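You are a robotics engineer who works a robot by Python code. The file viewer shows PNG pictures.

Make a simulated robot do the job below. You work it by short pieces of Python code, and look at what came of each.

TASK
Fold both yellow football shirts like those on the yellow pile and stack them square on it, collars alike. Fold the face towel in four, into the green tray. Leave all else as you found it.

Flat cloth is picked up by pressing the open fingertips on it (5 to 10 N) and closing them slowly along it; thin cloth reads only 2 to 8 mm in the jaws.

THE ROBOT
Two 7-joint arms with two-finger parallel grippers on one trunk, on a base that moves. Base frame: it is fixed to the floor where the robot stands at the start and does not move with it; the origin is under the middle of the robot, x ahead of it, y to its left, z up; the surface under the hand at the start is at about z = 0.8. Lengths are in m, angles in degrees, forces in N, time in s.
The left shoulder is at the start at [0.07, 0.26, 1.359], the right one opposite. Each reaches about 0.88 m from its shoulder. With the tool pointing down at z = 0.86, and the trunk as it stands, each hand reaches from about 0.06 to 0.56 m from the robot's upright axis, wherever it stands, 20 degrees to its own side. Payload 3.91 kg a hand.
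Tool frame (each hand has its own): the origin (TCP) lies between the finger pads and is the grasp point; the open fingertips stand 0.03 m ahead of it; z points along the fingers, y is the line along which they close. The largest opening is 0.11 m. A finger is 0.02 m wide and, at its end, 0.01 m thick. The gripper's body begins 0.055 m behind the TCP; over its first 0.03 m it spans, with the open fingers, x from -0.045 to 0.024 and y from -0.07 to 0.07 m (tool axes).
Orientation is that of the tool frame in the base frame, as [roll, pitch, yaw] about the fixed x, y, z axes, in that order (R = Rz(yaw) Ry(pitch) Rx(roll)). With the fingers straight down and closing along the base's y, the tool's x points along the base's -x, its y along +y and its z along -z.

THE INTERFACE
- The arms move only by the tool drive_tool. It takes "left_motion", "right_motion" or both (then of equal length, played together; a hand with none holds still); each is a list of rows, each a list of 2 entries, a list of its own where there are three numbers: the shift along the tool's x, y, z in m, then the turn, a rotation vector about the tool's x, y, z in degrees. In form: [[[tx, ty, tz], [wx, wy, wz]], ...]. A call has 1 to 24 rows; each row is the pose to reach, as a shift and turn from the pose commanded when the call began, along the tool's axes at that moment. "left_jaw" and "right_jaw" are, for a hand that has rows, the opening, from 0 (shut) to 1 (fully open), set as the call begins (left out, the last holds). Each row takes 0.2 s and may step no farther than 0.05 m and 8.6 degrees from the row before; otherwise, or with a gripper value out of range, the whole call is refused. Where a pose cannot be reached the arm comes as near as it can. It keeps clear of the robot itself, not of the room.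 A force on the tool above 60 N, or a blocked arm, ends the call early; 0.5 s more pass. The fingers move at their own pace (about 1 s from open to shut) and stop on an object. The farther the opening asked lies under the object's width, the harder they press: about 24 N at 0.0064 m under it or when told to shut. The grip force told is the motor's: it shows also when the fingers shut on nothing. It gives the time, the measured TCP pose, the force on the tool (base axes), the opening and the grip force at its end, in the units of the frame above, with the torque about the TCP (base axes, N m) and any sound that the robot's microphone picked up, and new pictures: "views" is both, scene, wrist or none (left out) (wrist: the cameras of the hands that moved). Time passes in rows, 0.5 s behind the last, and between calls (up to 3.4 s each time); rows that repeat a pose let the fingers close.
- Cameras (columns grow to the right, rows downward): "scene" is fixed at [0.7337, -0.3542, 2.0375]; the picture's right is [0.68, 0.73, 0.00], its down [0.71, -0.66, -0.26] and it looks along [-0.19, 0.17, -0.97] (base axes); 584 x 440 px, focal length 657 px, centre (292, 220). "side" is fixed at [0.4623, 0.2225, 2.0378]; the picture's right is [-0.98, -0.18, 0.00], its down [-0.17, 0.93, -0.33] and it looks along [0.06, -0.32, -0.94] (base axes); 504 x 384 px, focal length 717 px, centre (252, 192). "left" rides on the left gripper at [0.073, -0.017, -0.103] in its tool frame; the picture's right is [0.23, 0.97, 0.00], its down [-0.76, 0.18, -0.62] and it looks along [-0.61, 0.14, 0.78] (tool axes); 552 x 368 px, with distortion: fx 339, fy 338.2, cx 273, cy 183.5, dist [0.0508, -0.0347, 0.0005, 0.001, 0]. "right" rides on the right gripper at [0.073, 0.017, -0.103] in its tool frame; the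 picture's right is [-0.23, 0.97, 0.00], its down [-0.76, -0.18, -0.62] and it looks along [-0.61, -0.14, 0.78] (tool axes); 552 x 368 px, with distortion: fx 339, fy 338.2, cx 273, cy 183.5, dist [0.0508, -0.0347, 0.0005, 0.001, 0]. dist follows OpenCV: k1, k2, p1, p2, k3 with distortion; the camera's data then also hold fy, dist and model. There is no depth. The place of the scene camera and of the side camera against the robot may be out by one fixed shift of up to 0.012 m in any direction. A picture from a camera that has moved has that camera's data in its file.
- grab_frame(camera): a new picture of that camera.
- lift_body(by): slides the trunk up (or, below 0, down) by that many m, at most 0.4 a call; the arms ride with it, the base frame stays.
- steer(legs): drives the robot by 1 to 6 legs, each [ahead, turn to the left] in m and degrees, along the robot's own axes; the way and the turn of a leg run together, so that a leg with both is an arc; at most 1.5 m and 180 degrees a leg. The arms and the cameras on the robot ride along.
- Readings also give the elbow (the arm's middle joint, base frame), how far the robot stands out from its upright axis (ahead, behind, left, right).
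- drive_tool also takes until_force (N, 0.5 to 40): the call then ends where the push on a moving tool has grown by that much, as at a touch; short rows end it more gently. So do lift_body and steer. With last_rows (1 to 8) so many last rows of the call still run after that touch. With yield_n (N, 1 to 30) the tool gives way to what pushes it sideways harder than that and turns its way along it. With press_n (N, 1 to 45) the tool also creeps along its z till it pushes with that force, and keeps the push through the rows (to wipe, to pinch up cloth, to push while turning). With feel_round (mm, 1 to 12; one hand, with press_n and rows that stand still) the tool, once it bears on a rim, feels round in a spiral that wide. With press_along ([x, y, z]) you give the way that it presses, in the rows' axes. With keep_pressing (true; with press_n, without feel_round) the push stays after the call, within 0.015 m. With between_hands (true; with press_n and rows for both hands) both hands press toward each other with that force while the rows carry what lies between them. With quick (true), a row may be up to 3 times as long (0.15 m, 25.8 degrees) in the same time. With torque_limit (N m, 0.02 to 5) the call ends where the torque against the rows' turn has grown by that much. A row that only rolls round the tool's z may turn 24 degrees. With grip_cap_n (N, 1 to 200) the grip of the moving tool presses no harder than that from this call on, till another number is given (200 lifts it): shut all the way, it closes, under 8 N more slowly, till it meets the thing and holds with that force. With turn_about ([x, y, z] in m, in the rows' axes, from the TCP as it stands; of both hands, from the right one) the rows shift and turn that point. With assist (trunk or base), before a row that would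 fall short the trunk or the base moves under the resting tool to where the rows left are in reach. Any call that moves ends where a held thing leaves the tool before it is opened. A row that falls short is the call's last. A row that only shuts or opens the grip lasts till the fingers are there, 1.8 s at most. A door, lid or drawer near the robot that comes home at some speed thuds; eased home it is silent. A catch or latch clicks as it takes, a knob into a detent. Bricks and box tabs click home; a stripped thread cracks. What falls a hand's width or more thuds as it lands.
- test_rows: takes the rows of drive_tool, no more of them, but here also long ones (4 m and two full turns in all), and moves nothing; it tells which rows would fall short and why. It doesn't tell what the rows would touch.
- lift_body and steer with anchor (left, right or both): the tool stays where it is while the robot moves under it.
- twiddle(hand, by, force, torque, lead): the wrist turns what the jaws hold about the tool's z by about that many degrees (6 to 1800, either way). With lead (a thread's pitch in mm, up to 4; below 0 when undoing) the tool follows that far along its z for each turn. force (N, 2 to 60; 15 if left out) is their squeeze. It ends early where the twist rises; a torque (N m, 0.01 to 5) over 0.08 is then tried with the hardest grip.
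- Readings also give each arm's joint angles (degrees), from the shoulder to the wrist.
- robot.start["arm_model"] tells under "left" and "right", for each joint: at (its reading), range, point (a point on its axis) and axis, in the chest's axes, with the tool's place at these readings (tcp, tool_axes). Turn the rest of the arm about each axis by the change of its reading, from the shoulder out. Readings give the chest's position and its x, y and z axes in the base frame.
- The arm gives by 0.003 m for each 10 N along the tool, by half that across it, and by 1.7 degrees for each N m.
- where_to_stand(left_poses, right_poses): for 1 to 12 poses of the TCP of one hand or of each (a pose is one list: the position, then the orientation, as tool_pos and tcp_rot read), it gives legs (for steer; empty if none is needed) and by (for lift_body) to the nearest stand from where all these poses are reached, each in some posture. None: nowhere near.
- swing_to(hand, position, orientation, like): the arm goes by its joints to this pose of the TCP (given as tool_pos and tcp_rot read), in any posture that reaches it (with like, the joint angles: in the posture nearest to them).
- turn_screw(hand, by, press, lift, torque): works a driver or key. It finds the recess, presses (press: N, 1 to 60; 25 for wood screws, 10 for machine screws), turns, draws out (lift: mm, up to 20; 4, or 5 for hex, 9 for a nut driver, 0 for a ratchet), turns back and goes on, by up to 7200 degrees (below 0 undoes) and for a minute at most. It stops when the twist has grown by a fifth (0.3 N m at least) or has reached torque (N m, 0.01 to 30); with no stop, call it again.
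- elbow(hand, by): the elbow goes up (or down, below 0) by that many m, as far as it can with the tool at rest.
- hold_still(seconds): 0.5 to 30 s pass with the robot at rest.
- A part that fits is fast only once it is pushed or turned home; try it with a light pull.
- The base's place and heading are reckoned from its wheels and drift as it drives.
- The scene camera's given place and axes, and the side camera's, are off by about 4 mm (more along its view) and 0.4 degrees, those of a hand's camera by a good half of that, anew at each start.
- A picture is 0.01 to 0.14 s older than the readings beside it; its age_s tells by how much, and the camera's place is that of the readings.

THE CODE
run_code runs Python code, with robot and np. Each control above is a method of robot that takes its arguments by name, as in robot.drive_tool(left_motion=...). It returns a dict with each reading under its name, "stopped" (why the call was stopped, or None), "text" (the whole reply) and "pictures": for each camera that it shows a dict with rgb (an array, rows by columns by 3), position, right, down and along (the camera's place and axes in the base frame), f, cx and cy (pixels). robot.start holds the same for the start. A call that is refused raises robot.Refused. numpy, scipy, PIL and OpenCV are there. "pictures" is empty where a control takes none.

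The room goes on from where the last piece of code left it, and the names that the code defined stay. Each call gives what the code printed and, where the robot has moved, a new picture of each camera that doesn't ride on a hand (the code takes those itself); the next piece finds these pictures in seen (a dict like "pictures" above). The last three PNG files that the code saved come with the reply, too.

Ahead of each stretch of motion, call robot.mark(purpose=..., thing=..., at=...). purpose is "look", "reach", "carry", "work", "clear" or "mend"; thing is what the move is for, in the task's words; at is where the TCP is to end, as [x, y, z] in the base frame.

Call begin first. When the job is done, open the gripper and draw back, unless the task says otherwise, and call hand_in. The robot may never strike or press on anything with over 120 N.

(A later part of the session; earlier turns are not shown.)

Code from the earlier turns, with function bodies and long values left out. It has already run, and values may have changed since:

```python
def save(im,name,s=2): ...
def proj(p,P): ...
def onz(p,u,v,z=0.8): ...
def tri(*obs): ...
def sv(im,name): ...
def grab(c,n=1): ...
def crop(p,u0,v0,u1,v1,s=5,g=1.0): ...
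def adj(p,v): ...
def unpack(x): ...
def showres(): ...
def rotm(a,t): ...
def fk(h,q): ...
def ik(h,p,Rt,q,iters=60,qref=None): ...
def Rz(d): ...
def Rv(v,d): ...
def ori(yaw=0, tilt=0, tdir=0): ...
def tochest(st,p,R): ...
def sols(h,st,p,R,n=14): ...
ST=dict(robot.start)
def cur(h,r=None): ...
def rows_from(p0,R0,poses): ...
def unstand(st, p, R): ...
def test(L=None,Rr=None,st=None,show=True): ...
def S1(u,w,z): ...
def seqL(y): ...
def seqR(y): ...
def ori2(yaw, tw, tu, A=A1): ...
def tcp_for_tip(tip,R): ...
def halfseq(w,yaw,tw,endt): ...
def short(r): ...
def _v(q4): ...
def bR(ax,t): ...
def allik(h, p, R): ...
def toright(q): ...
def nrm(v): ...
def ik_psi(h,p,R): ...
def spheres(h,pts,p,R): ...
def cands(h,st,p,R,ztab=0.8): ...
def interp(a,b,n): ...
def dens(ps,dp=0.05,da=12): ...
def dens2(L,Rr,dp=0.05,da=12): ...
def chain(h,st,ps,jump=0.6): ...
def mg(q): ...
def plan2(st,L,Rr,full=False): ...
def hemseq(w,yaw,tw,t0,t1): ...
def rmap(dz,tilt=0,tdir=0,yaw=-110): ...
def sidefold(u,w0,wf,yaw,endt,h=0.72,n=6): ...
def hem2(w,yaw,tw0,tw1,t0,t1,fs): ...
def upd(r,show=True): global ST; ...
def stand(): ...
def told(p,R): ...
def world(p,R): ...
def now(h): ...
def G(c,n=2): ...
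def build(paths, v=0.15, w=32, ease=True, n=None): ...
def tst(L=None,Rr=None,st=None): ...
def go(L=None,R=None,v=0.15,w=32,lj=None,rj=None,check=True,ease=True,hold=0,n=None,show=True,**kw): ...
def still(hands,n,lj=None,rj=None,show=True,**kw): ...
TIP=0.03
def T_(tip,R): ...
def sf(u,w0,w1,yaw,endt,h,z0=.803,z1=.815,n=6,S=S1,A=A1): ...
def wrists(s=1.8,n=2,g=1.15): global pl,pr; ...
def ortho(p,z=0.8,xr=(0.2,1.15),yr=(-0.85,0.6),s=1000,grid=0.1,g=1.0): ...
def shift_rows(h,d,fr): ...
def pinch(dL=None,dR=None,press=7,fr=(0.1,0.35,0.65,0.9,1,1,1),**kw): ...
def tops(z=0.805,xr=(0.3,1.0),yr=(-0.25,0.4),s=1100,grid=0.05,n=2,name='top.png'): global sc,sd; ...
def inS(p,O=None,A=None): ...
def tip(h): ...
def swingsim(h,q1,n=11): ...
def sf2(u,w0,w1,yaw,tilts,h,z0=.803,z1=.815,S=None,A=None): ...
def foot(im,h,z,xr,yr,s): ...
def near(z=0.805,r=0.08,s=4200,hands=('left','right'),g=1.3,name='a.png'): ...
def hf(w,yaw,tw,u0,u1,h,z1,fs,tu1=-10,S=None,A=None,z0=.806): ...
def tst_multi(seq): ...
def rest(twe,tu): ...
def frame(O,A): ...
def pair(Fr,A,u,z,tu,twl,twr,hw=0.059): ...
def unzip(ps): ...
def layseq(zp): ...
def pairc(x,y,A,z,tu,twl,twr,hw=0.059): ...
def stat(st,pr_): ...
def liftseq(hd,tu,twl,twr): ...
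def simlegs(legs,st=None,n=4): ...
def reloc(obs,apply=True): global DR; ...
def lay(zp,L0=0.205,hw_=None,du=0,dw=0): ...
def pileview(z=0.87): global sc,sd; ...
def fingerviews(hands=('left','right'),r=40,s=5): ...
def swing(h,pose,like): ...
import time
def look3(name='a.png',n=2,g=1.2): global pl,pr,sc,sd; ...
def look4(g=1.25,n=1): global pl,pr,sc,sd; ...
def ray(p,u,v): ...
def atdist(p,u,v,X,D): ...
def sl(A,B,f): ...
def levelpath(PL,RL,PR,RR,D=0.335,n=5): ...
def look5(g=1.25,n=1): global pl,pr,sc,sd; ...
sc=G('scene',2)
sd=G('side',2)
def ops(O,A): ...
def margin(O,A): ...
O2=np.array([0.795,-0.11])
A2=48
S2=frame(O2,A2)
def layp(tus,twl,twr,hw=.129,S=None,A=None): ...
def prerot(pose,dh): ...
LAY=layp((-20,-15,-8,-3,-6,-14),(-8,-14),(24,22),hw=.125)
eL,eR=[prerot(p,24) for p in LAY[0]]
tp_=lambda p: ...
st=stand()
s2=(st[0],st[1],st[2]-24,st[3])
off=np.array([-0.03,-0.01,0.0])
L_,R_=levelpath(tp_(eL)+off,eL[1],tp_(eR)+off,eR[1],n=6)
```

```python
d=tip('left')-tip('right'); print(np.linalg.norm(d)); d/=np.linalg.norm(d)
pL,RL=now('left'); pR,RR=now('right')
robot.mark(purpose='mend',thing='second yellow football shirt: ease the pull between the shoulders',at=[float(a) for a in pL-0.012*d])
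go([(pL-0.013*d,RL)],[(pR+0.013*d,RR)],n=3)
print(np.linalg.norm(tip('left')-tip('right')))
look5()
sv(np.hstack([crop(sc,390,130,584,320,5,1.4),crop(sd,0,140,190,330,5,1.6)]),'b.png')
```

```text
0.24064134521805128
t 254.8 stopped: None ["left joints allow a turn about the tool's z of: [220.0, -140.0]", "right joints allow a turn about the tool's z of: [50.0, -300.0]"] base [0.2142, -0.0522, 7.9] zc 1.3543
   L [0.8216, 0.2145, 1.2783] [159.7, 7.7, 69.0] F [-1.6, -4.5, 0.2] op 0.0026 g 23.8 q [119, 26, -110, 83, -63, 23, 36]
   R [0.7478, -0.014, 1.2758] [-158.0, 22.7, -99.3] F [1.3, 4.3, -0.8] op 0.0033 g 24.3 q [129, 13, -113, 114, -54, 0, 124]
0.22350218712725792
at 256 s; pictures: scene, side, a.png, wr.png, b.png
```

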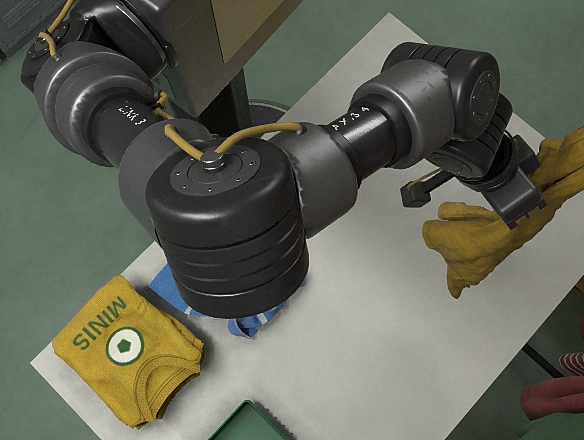

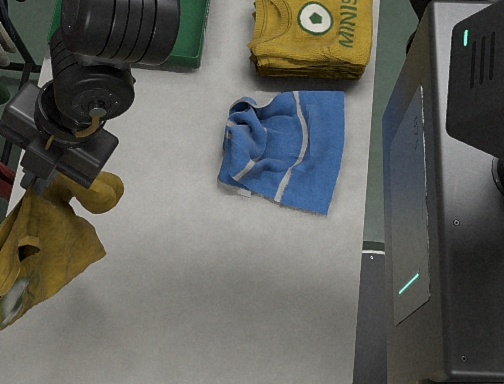

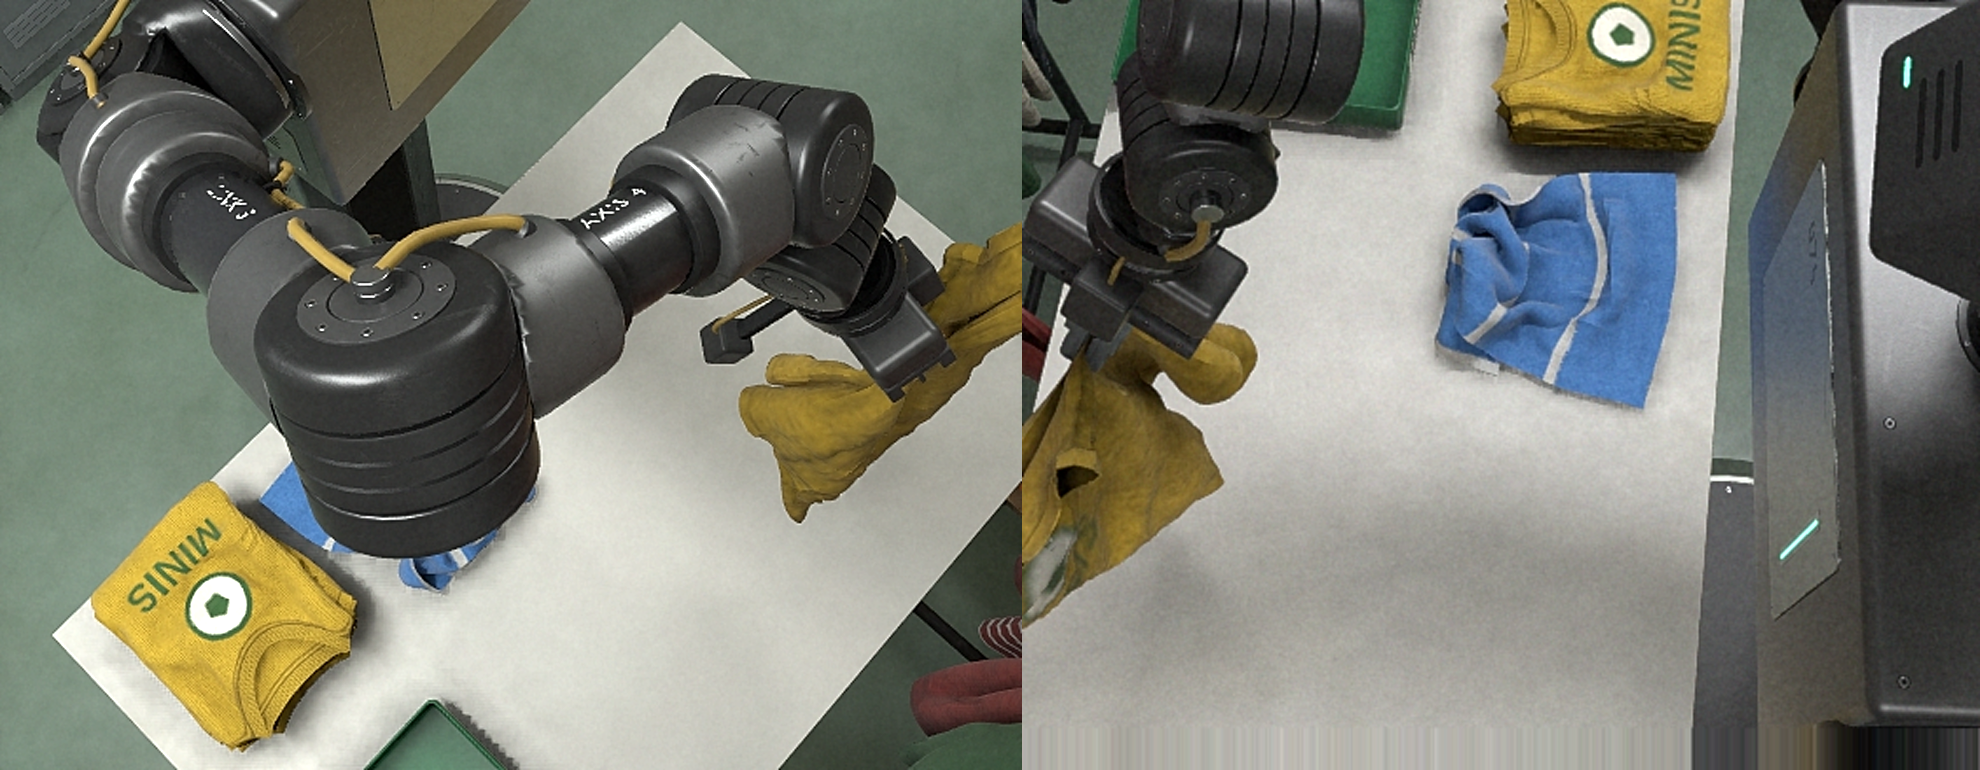

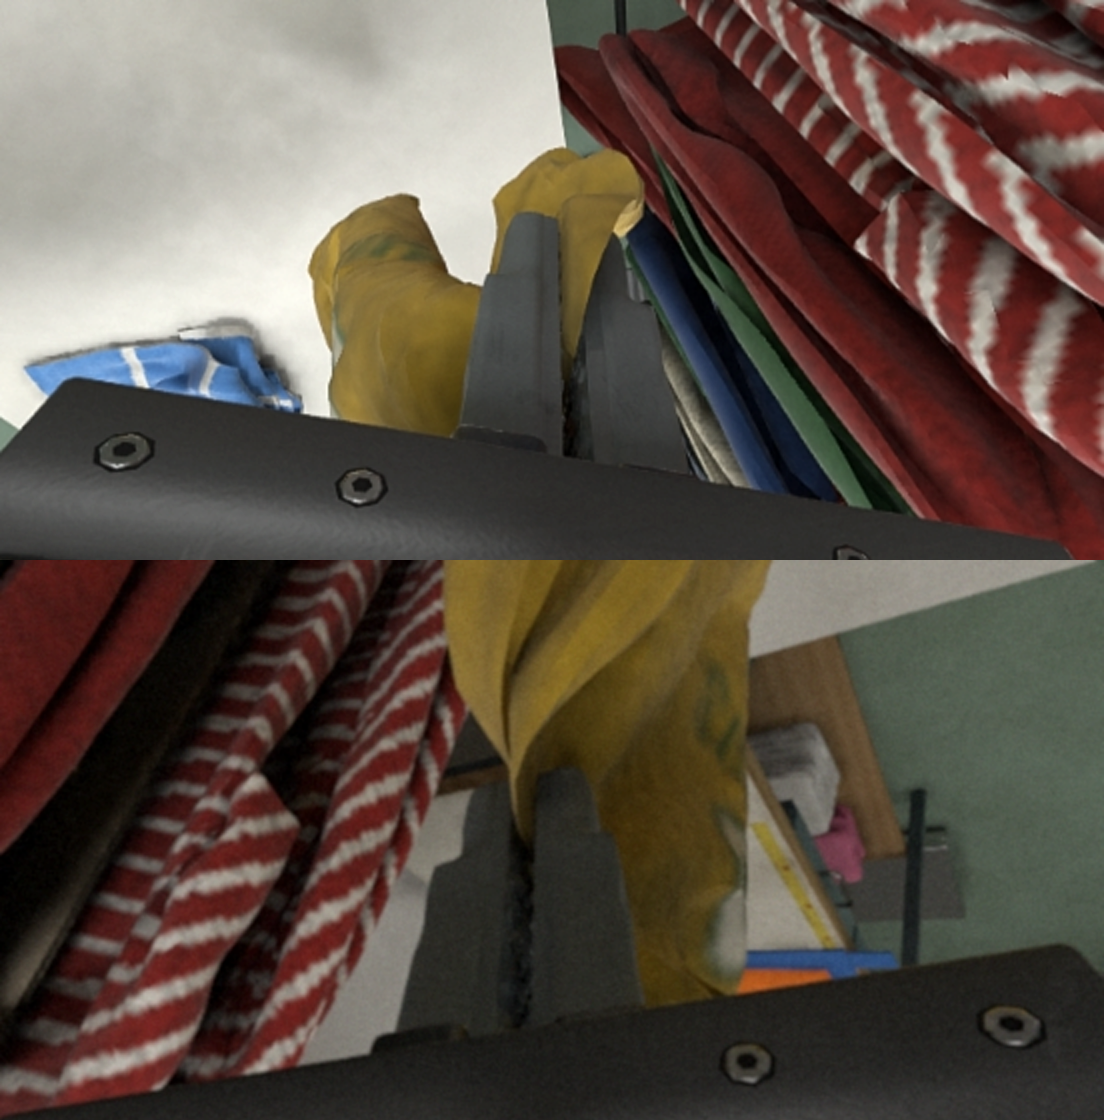

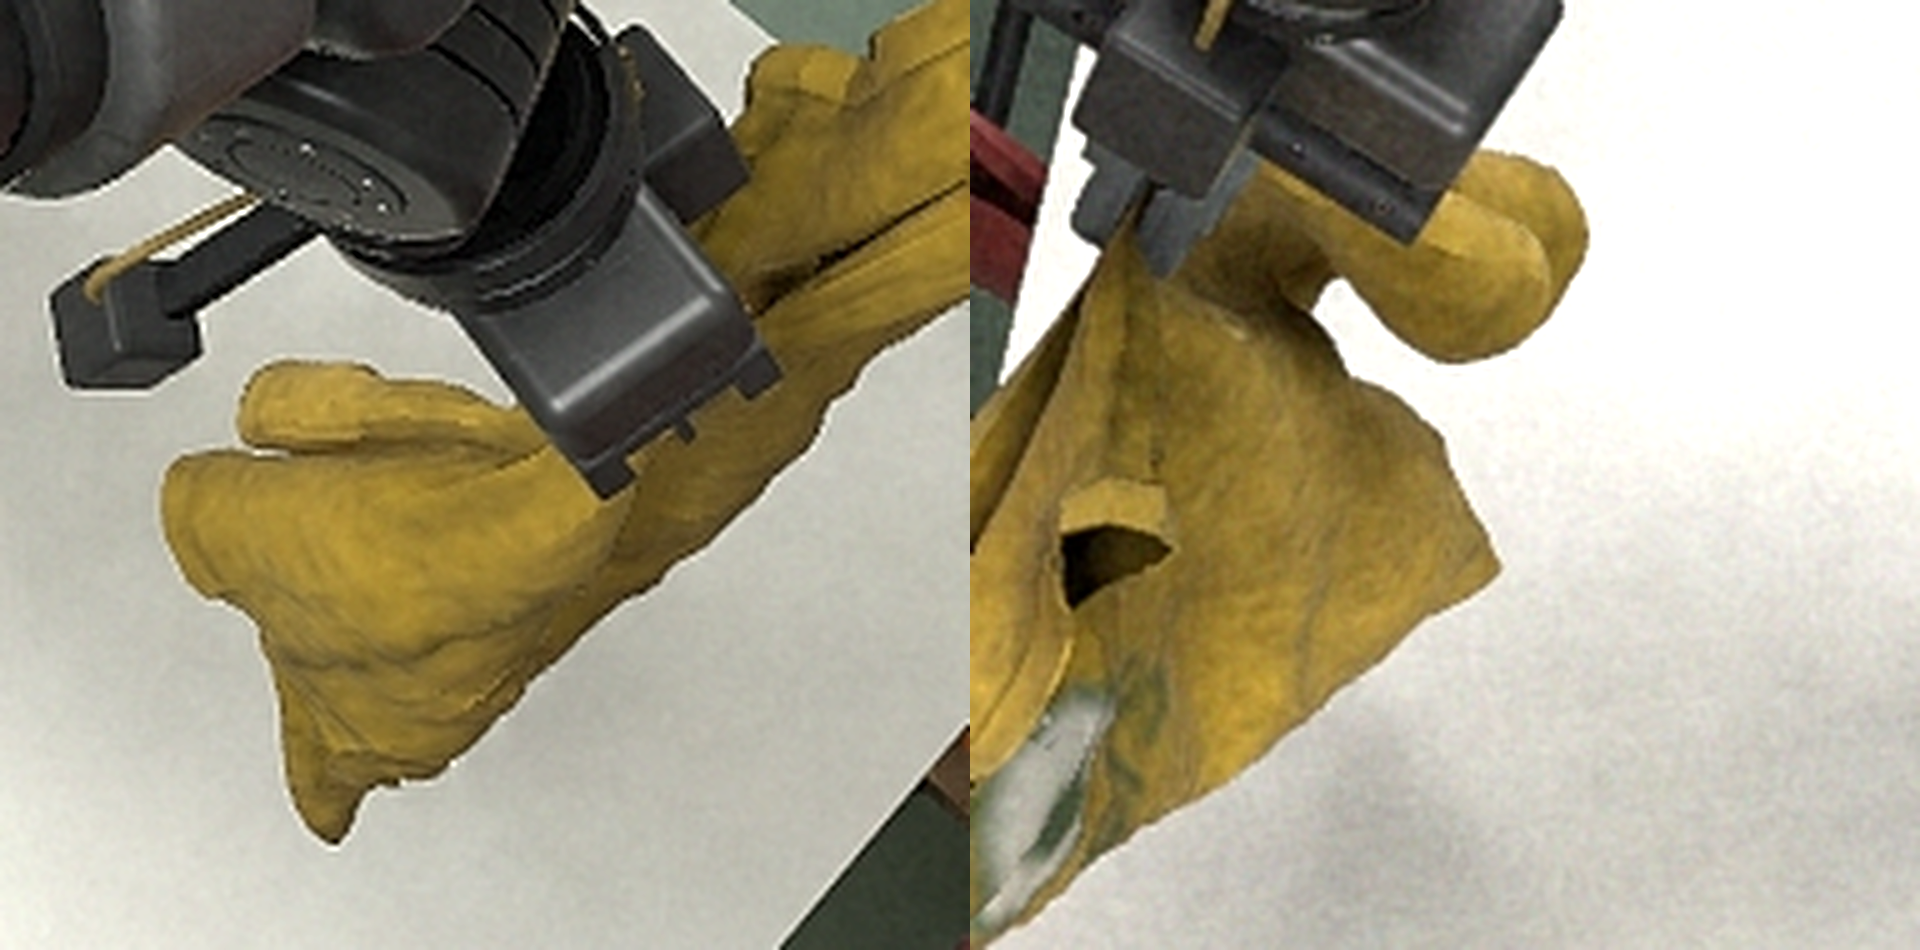

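```python
st=stand(); hw2=0.107
res=[]
t=time.time()
for leg in [[0,-24],[-0.05,-24],[-0.09,-24],[-0.05,-16],[-0.09,-16],[0,-16]]:
    e=simlegs([leg])[-1]; s2=(e[0],e[1],e[2],st[3])
    for tus,twl,twr in [((-25,-22,-12,-3,0,0),(-8,-14),(24,14)),((-25,-22,-12,-3,0,-10),(-8,-14),(24,5)),((-25,-22,-12,-3,5,10),(-8,-14),(24,22))]:
        ps=layp(tus,twl,twr,hw2)
        print(leg,tus[-1],twr,tst_multi([(s2,a,b) for a,b in ps])[:150])
print(time.time()-t)
```

```text
[0, -24] 0 (24, 14) right : row 6 (row 6: the arm would meet the robot's body; short by 0.079 m and 2.0 degrees; the last pose is in reach with the trunk moved by -0.65 m
[0, -24] -10 (24, 5) right : row 6 (row 6: the arm would meet the robot's body; short by 0.118 m and 10.0 degrees; no clear posture reaches the last pose from here; it doe
[0, -24] 10 (24, 22) every row is in reach
[-0.05, -24] 0 (24, 14) right : row 6 (row 6: the arm would meet the robot's body; short by 0.047 m and 1.0 degrees; the last pose is in reach with the trunk moved by -0.6 m;
[-0.05, -24] -10 (24, 5) right : row 6 (row 6: the arm would meet the robot's body; short by 0.102 m and 9.0 degrees; no clear posture reaches the last pose from here; it does
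[-0.05, -24] 10 (24, 22) every row is in reach
[-0.09, -24] 0 (24, 14) right : row 6 (row 6: the arm would meet the robot's body; short by 0.029 m and 0.0 degrees; the last pose is in reach with the trunk moved by -0.55 m
[-0.09, -24] -10 (24, 5) right : row 6 (row 6: the arm would meet the robot's body; short by 0.095 m and 8.0 degrees; no clear posture reaches the last pose from here; it does
[-0.09, -24] 10 (24, 22) every row is in reach
[-0.05, -16] 0 (24, 14) every row is in reach
[-0.05, -16] -10 (24, 5) right : row 6 (row 6: the arm would meet the robot's body; short by 0.072 m and 7.0 degrees; no clear posture reaches the last pose from here; it does
[-0.05, -16] 10 (24, 22) every row is in reach
[-0.09, -16] 0 (24, 14) every row is in reach
[-0.09, -16] -10 (24, 5) right : row 6 (row 6: the arm would meet the robot's body; short by 0.06 m and 6.0 degrees; no clear posture reaches the last pose from here; it does 
[-0.09, -16] 10 (24, 22) every row is in reach
[0, -16] 0 (24, 14) right : row 6 (row 6: the arm would meet the robot's body; short by 0.039 m and 1.0 degrees; AP; )
[0, -16] -10 (24, 5) right : row 6 (row 6: the arm would meet the robot's body; short by 0.093 m and 8.0 degrees; the last pose is in reach with the trunk moved by -0.8 m;
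[0, -16] 10 (24, 22) every row is in reach
3.8667807579040527
at 256 s; pictures: scene, side
```

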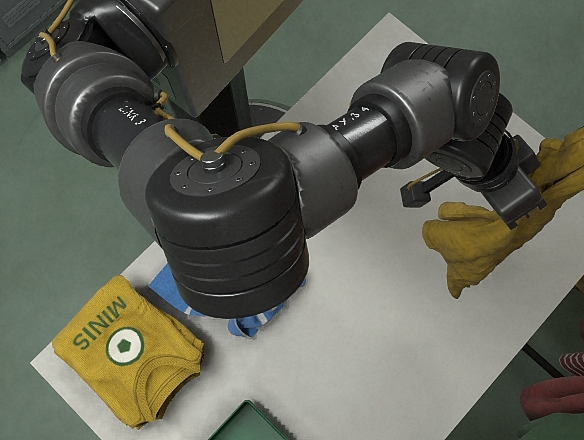

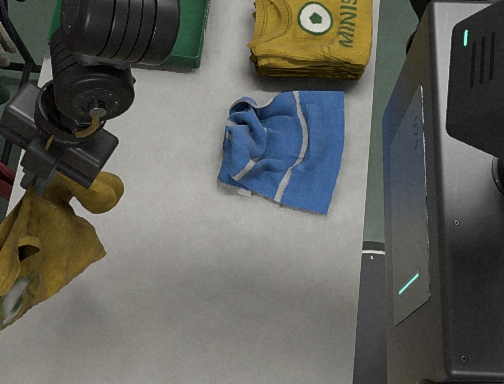

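```python
def layq(tus,twl,twr,hw=.107,S=None,A=None,u0=-.05):
    S=S or S2; A=A or A2
    uz=[(u0,1.25),(u0+.025,1.18),(.07,1.09),(.18,.99),(.29,.89),(.385,.815),(.44,.812)]
    tw=lambda t,i: t[0]+(t[1]-t[0])*min(i,5)/5
    return [pair(S,A,u,z,tu,tw(twl,i),tw(twr,i),hw) for i,((u,z),tu) in enumerate(zip(uz,tus))]
for leg in [[0,0],[-0.06,0],[0,-8],[-0.06,-8],[-0.10,-8],[-0.12,-14]]:
    e=simlegs([leg])[-1]; s2=(e[0],e[1],e[2],st[3])
    for tus,twl,twr in [((-25,-22,-12,-3,0,-5,0),(-25,-14),(20,20)),((-30,-25,-15,-3,-5,-15,-10),(-25,-14),(20,25))]:
        ps=layq(tus,twl,twr,hw2)
        print(leg,tus[-2],tst_multi([(s2,a,b) for a,b in ps])[:190])
```

```text
[0, 0] -5 right : row 4, 5, 6, 7 (row 4: joint 3, 7 at its end ; short by 0.025 m and 1.0 degrees; AP; )
[0, 0] -15 right : row 4, 5, 6, 7 (row 4: joint 3, 7 at its end ; short by 0.014 m and 1.0 degrees; AP; )
[-0.06, 0] -5 left : row 1, 2, 3 (row 1: joint 3 at its end ; short by 0.056 m and 7.0 degrees; AP; )
[-0.06, 0] -15 left : row 1, 2 (row 1: the arm is stretched; short by 0.041 m and 5.0 degrees; AP; ) || right : row 6, 7 (row 6: joint 5, 7 at its end ; short by 0.104 m and 9.0 degrees; AP; )
[0, -8] -5 right : row 6, 7 (row 6: the arm would meet the robot's body; short by 0.038 m and 2.0 degrees; AP; )
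[0, -8] -15 right : row 5, 6, 7 (row 5: joint 5, 7 at its end ; short by 0.1 m and 2.0 degrees; the last pose is in reach with the trunk moved by -0.65 m; )
[-0.06, -8] -5 left : row 1 (row 1: joint 3 at its end ; short by 0.01 m and 1.0 degrees; AP; ) || right : row 7 (row 7: the arm would meet the robot's body; short by 0.008 m and 1.0 degrees; AP; )
[-0.06, -8] -15 right : row 6, 7 (row 6: the arm would meet the robot's body; short by 0.04 m and 3.0 degrees; AP; )
[-0.1, -8] -5 left : row 1, 2, 3 (row 1: joint 3 at its end ; short by 0.051 m and 7.0 degrees; AP; )
[-0.1, -8] -15 left : row 1, 2 (row 1: the arm is stretched; short by 0.038 m and 5.0 degrees; AP; ) || right : row 6 (row 6: the arm would meet the robot's body; short by 0.004 m and 0.0 degrees; AP; )
[-0.12, -14] -5 left : row 1, 2, 3 (row 1: joint 3 at its end ; short by 0.038 m and 5.0 degrees; AP; )
[-0.12, -14] -15 left : row 1, 2 (row 1: the arm is stretched; short by 0.025 m and 3.0 degrees; AP; ) || right : row 7 (row 7: the arm would meet the robot's body; short by 0.044 m and 5.0 degrees; the last
at 256 s; pictures: scene, side
```

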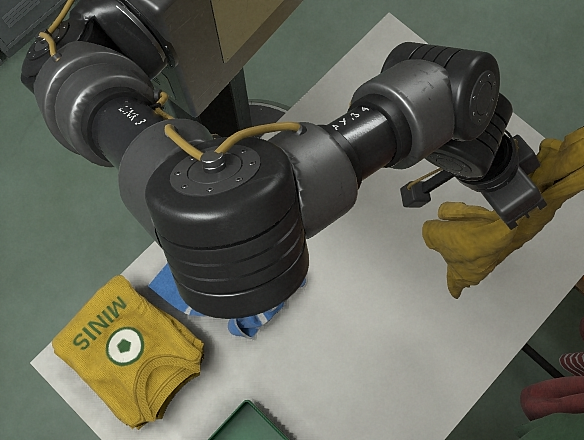

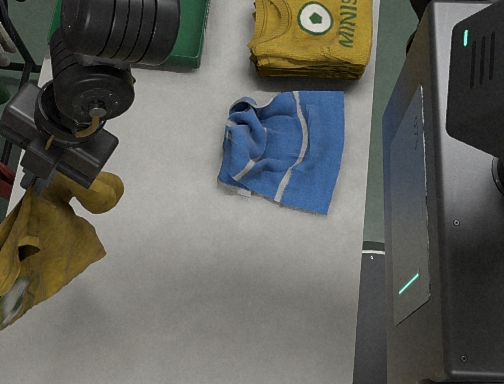

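```python
leg=[-0.06,-14]; e=simlegs([leg])[-1]; s2=(e[0],e[1],e[2],st[3]); print(e)
ps=layq((-28,-24,-14,-3,0,-5,5),(-18,-14),(20,22),hw2,u0=-0.035)
txt=tst_multi([(s2,a,b) for a,b in ps]); print(txt)
if txt.startswith('every'):
    robot.mark(purpose='carry',thing='second yellow football shirt: lay it out back up',at=[float(a) for a in ps[5][0][0]])
    r=upd(robot.steer(legs=[leg]))
    print(tip('left'),tip('right'),inS(tip('left'),O2,A2),inS(tip('right'),O2,A2))
    print(tst(*unzip(ps)))
    look5()
```

```text
[ 0.1531 -0.0499 -6.1   ]
every row is in reach
t 257.8 stopped: None [] base [0.1521, -0.0493, -5.4] zc 1.3543
   L [0.8072, 0.0604, 1.2779] [159.7, 7.8, 55.3] F [-2.8, -4.2, -0.4] op 0.0026 g 23.9 q [119, 26, -110, 83, -63, 23, 36]
   R [0.6813, -0.1438, 1.2755] [-158.0, 22.7, -113.1] F [2.6, 3.8, -0.8] op 0.0033 g 24.3 q [129, 13, -113, 114, -54, 0, 124]
[0.8146 0.0523 1.25  ] [ 0.6968 -0.1373  1.2498] [0.0941 0.1337] [ 0.0546 -0.086 ]
every row is in reach
at 261 s; pictures: scene, side, a.png, wr.png
```

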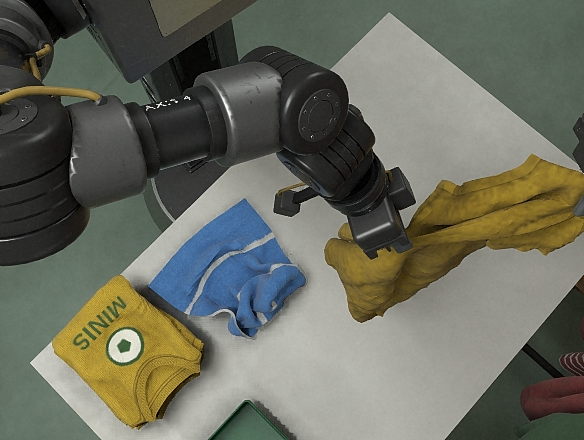

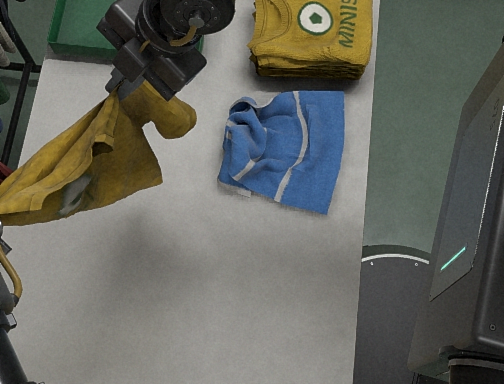

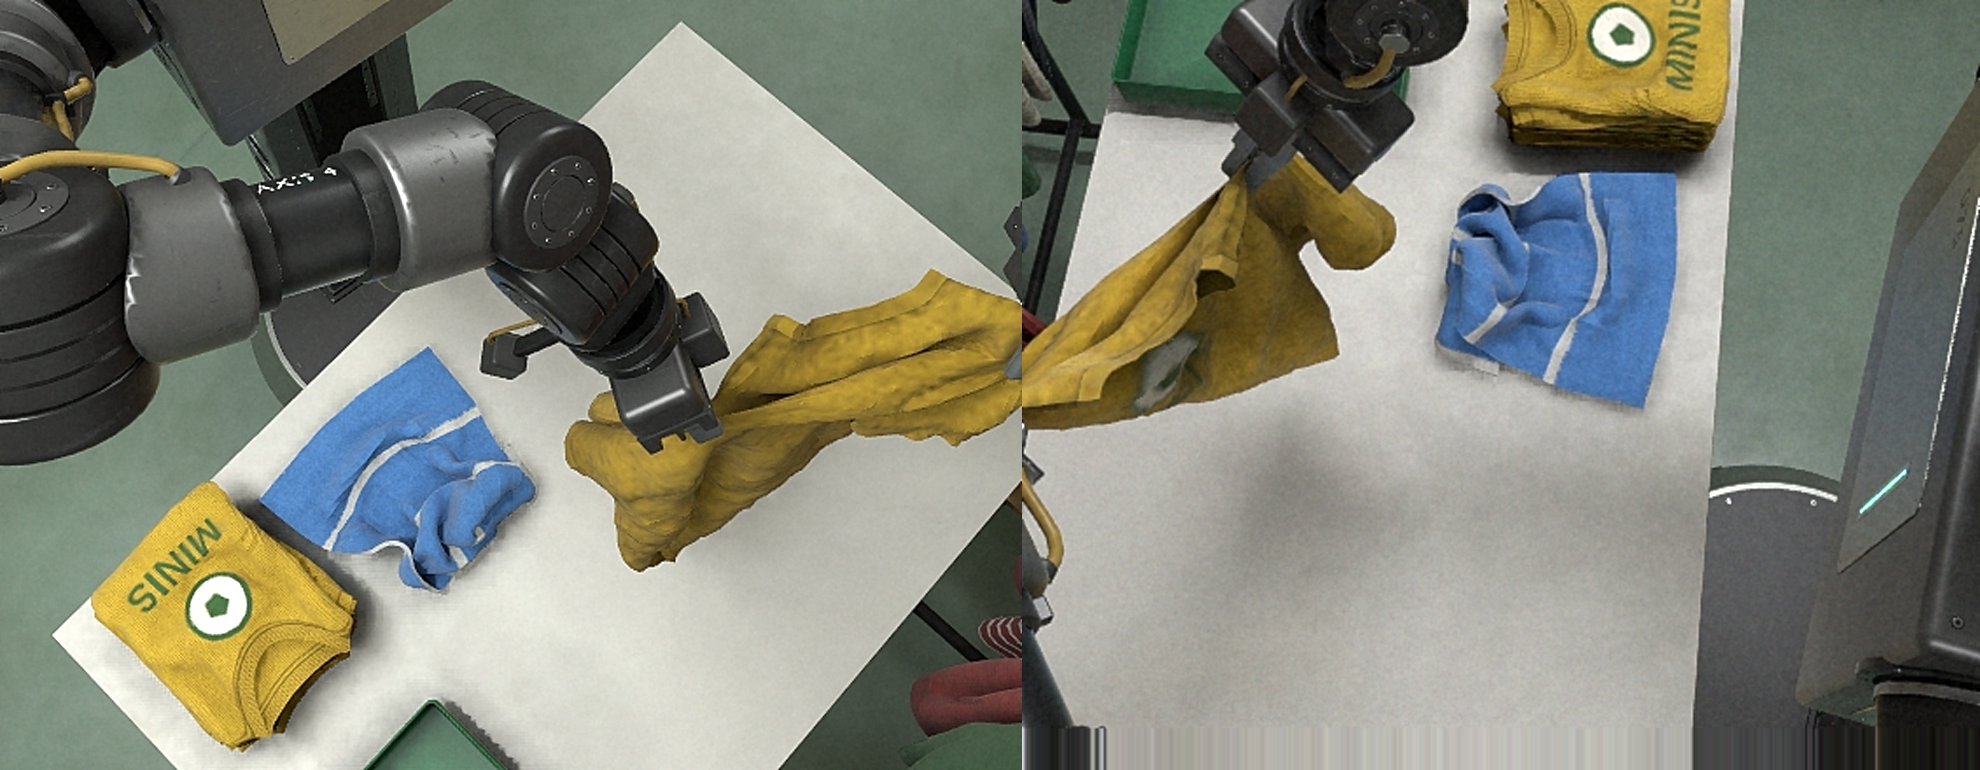

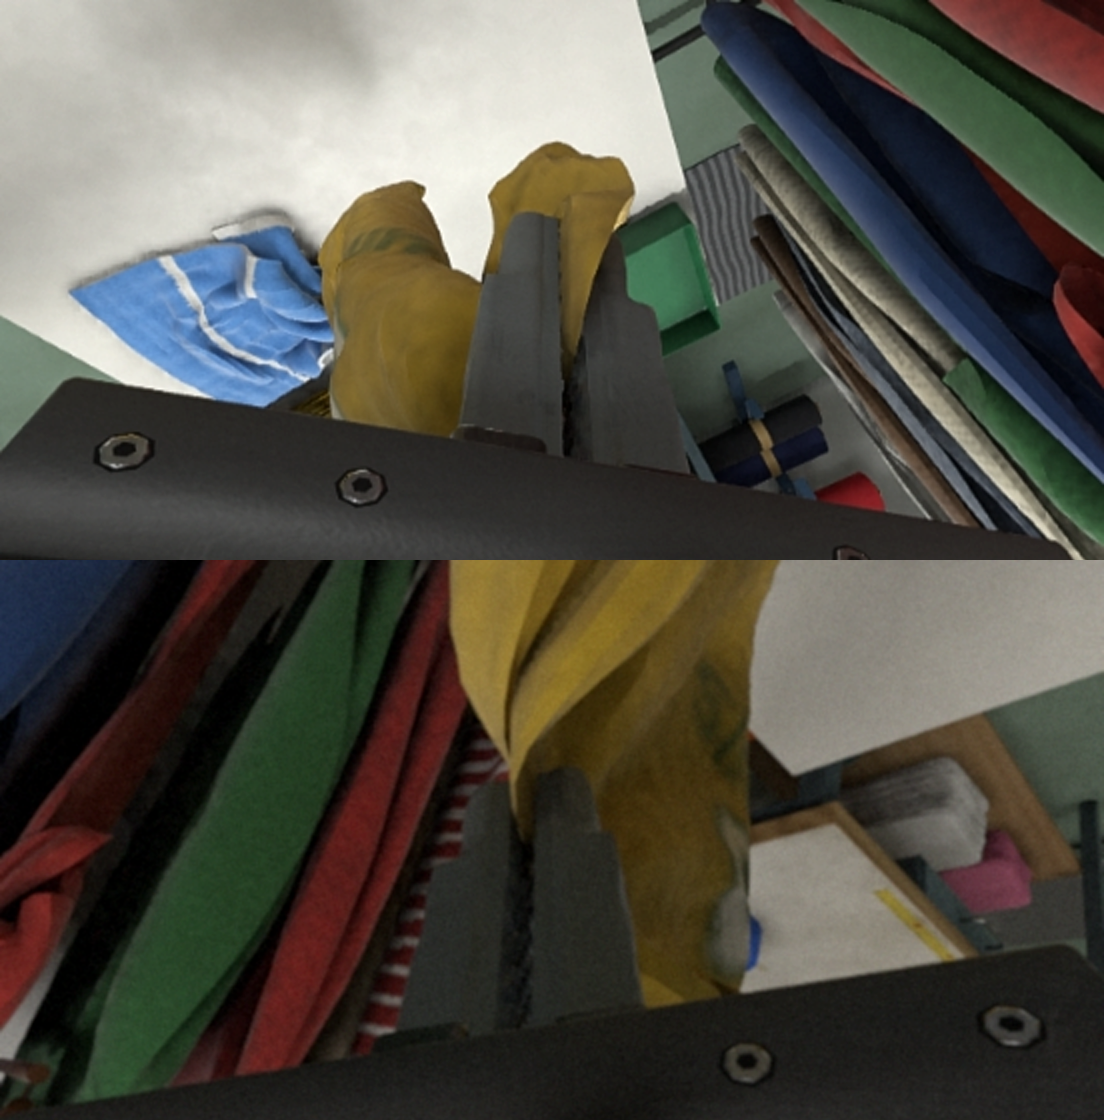

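```python
sc=G('scene',3); sd=G('side',3); pl=G('left',3)
sv(crop(sc,310,130,584,340,7,1.4),'a.png'); sv(crop(sd,0,60,210,240,7,1.6),'b.png'); sv(crop(pl,130,40,380,240,6,1.5),'wr.png')
```

```text
at 262 s; pictures: a.png, b.png, wr.png
```

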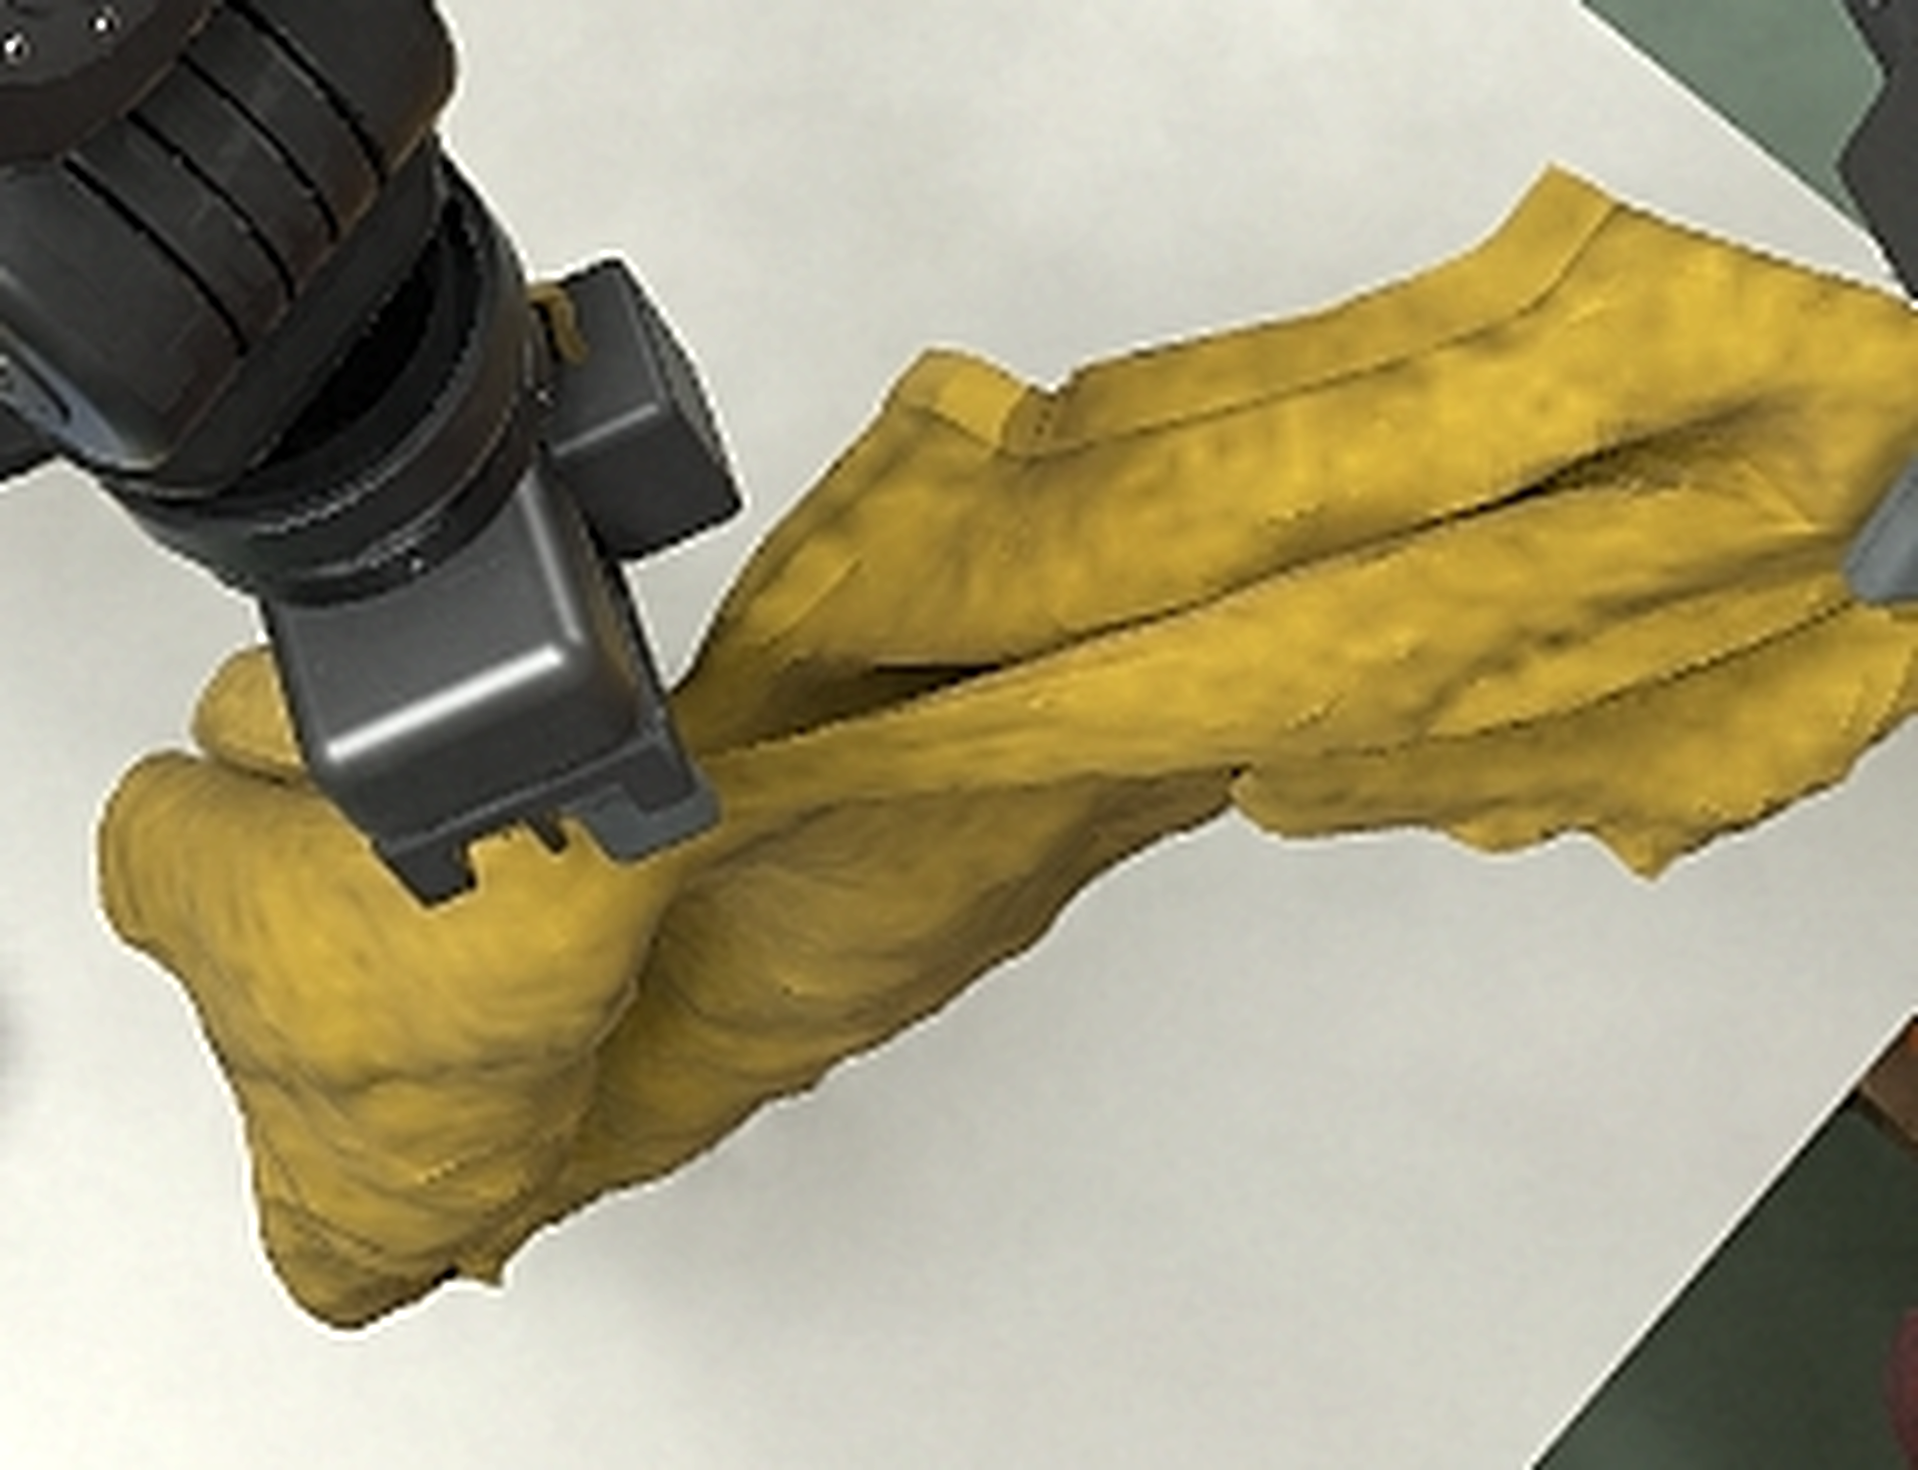

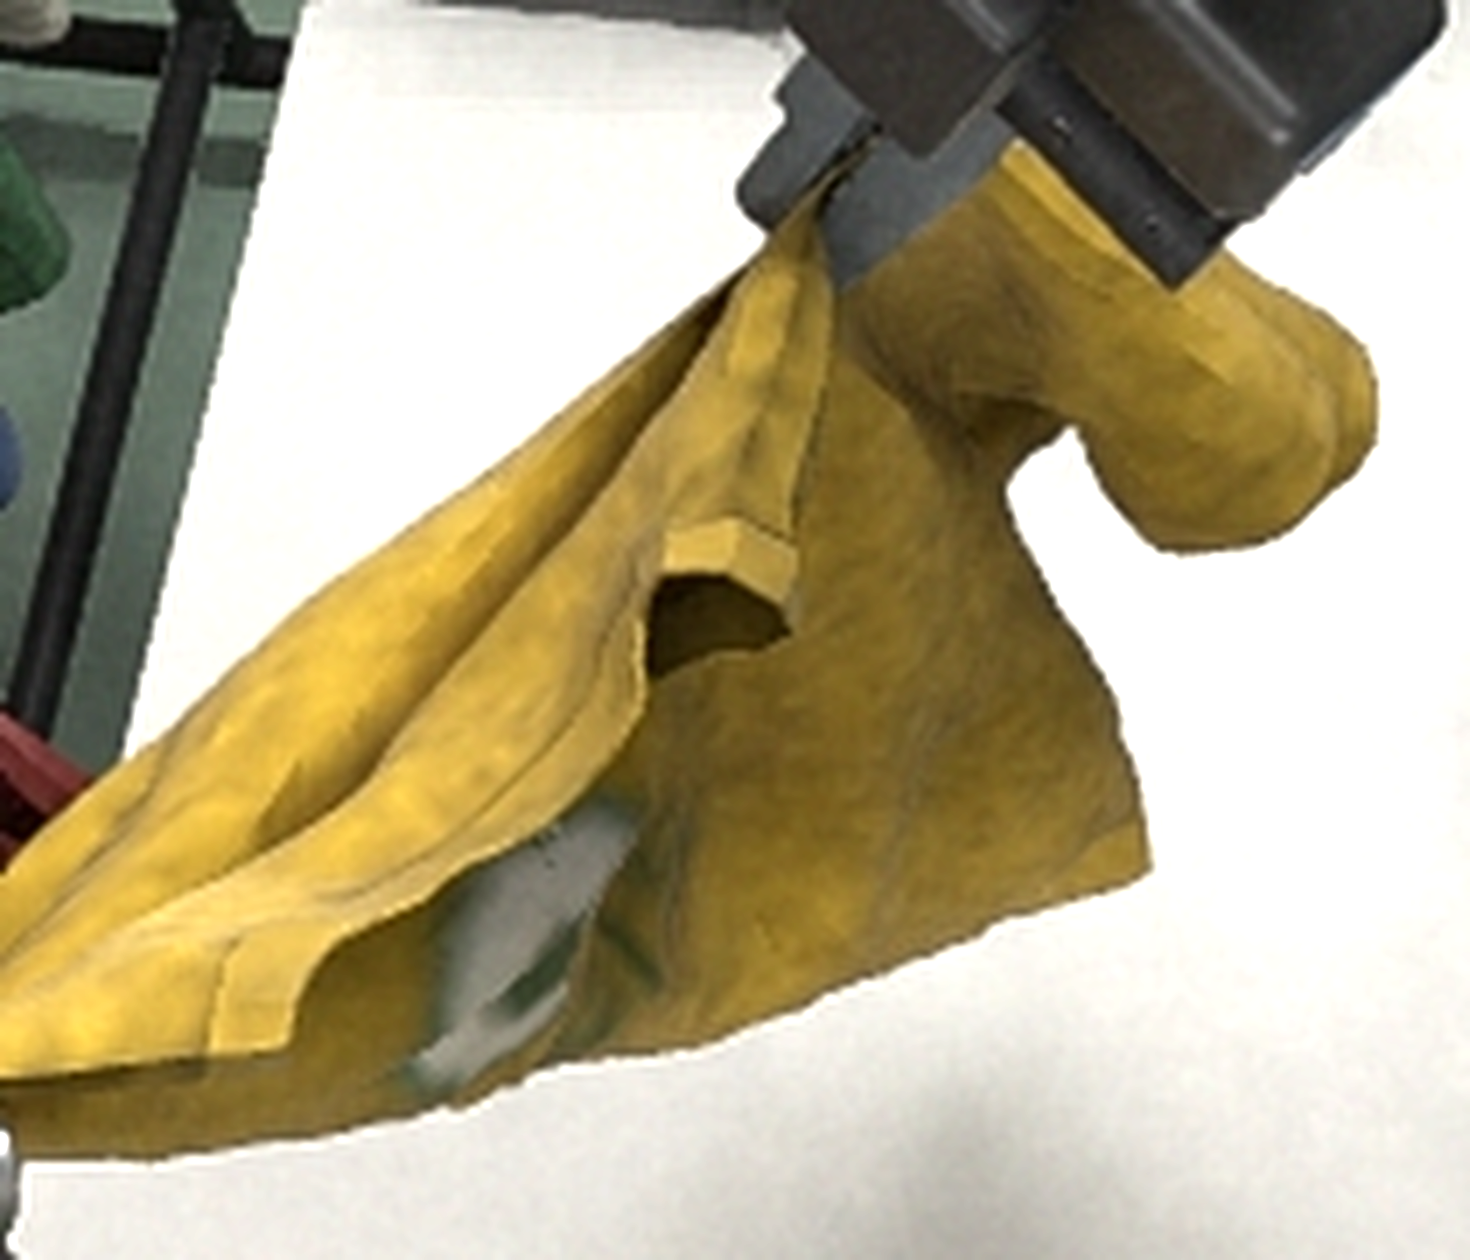

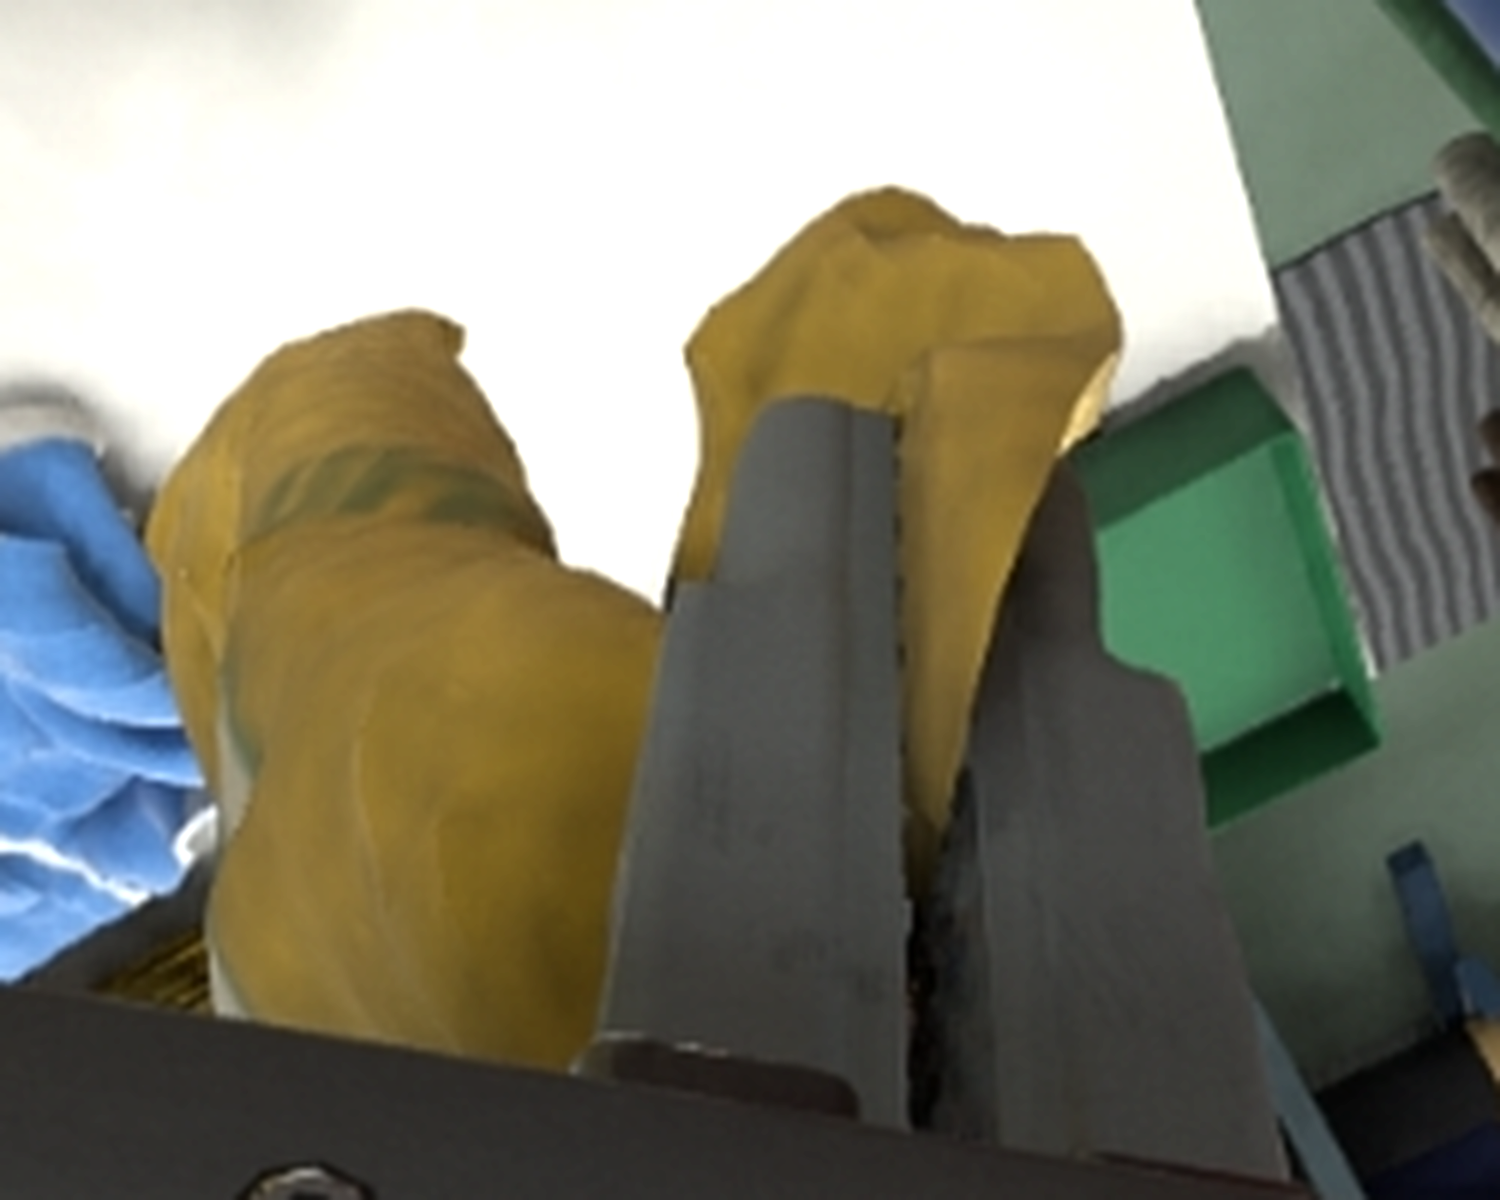

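```python
ps=layq((-28,-24,-14,-3,0,-5,5),(-18,-14),(20,22),hw2,u0=-0.035)
go(*unzip(ps[:4]),v=0.15)
look5()
```

```text
t 266.0 stopped: None ["left joints allow a turn about the tool's z of: [210.0, -160.0]", "right joints allow a turn about the tool's z of: [30.0, -320.0]"] base [0.1522, -0.0493, -5.4] zc 1.3527
   L [0.735, 0.0952, 1.0191] [176.9, 15.4, 47.1] F [-1.1, -2.1, -0.3] op 0.0026 g 24.1 q [96, 26, -120, 83, -55, 22, 23]
   R [0.5802, -0.0777, 1.0183] [-176.7, 21.3, -130.9] F [1.4, 1.4, -0.7] op 0.0033 g 23.9 q [99, 0, -121, 116, -50, -25, 146]
at 267 s; pictures: scene, side, a.png, wr.png
```

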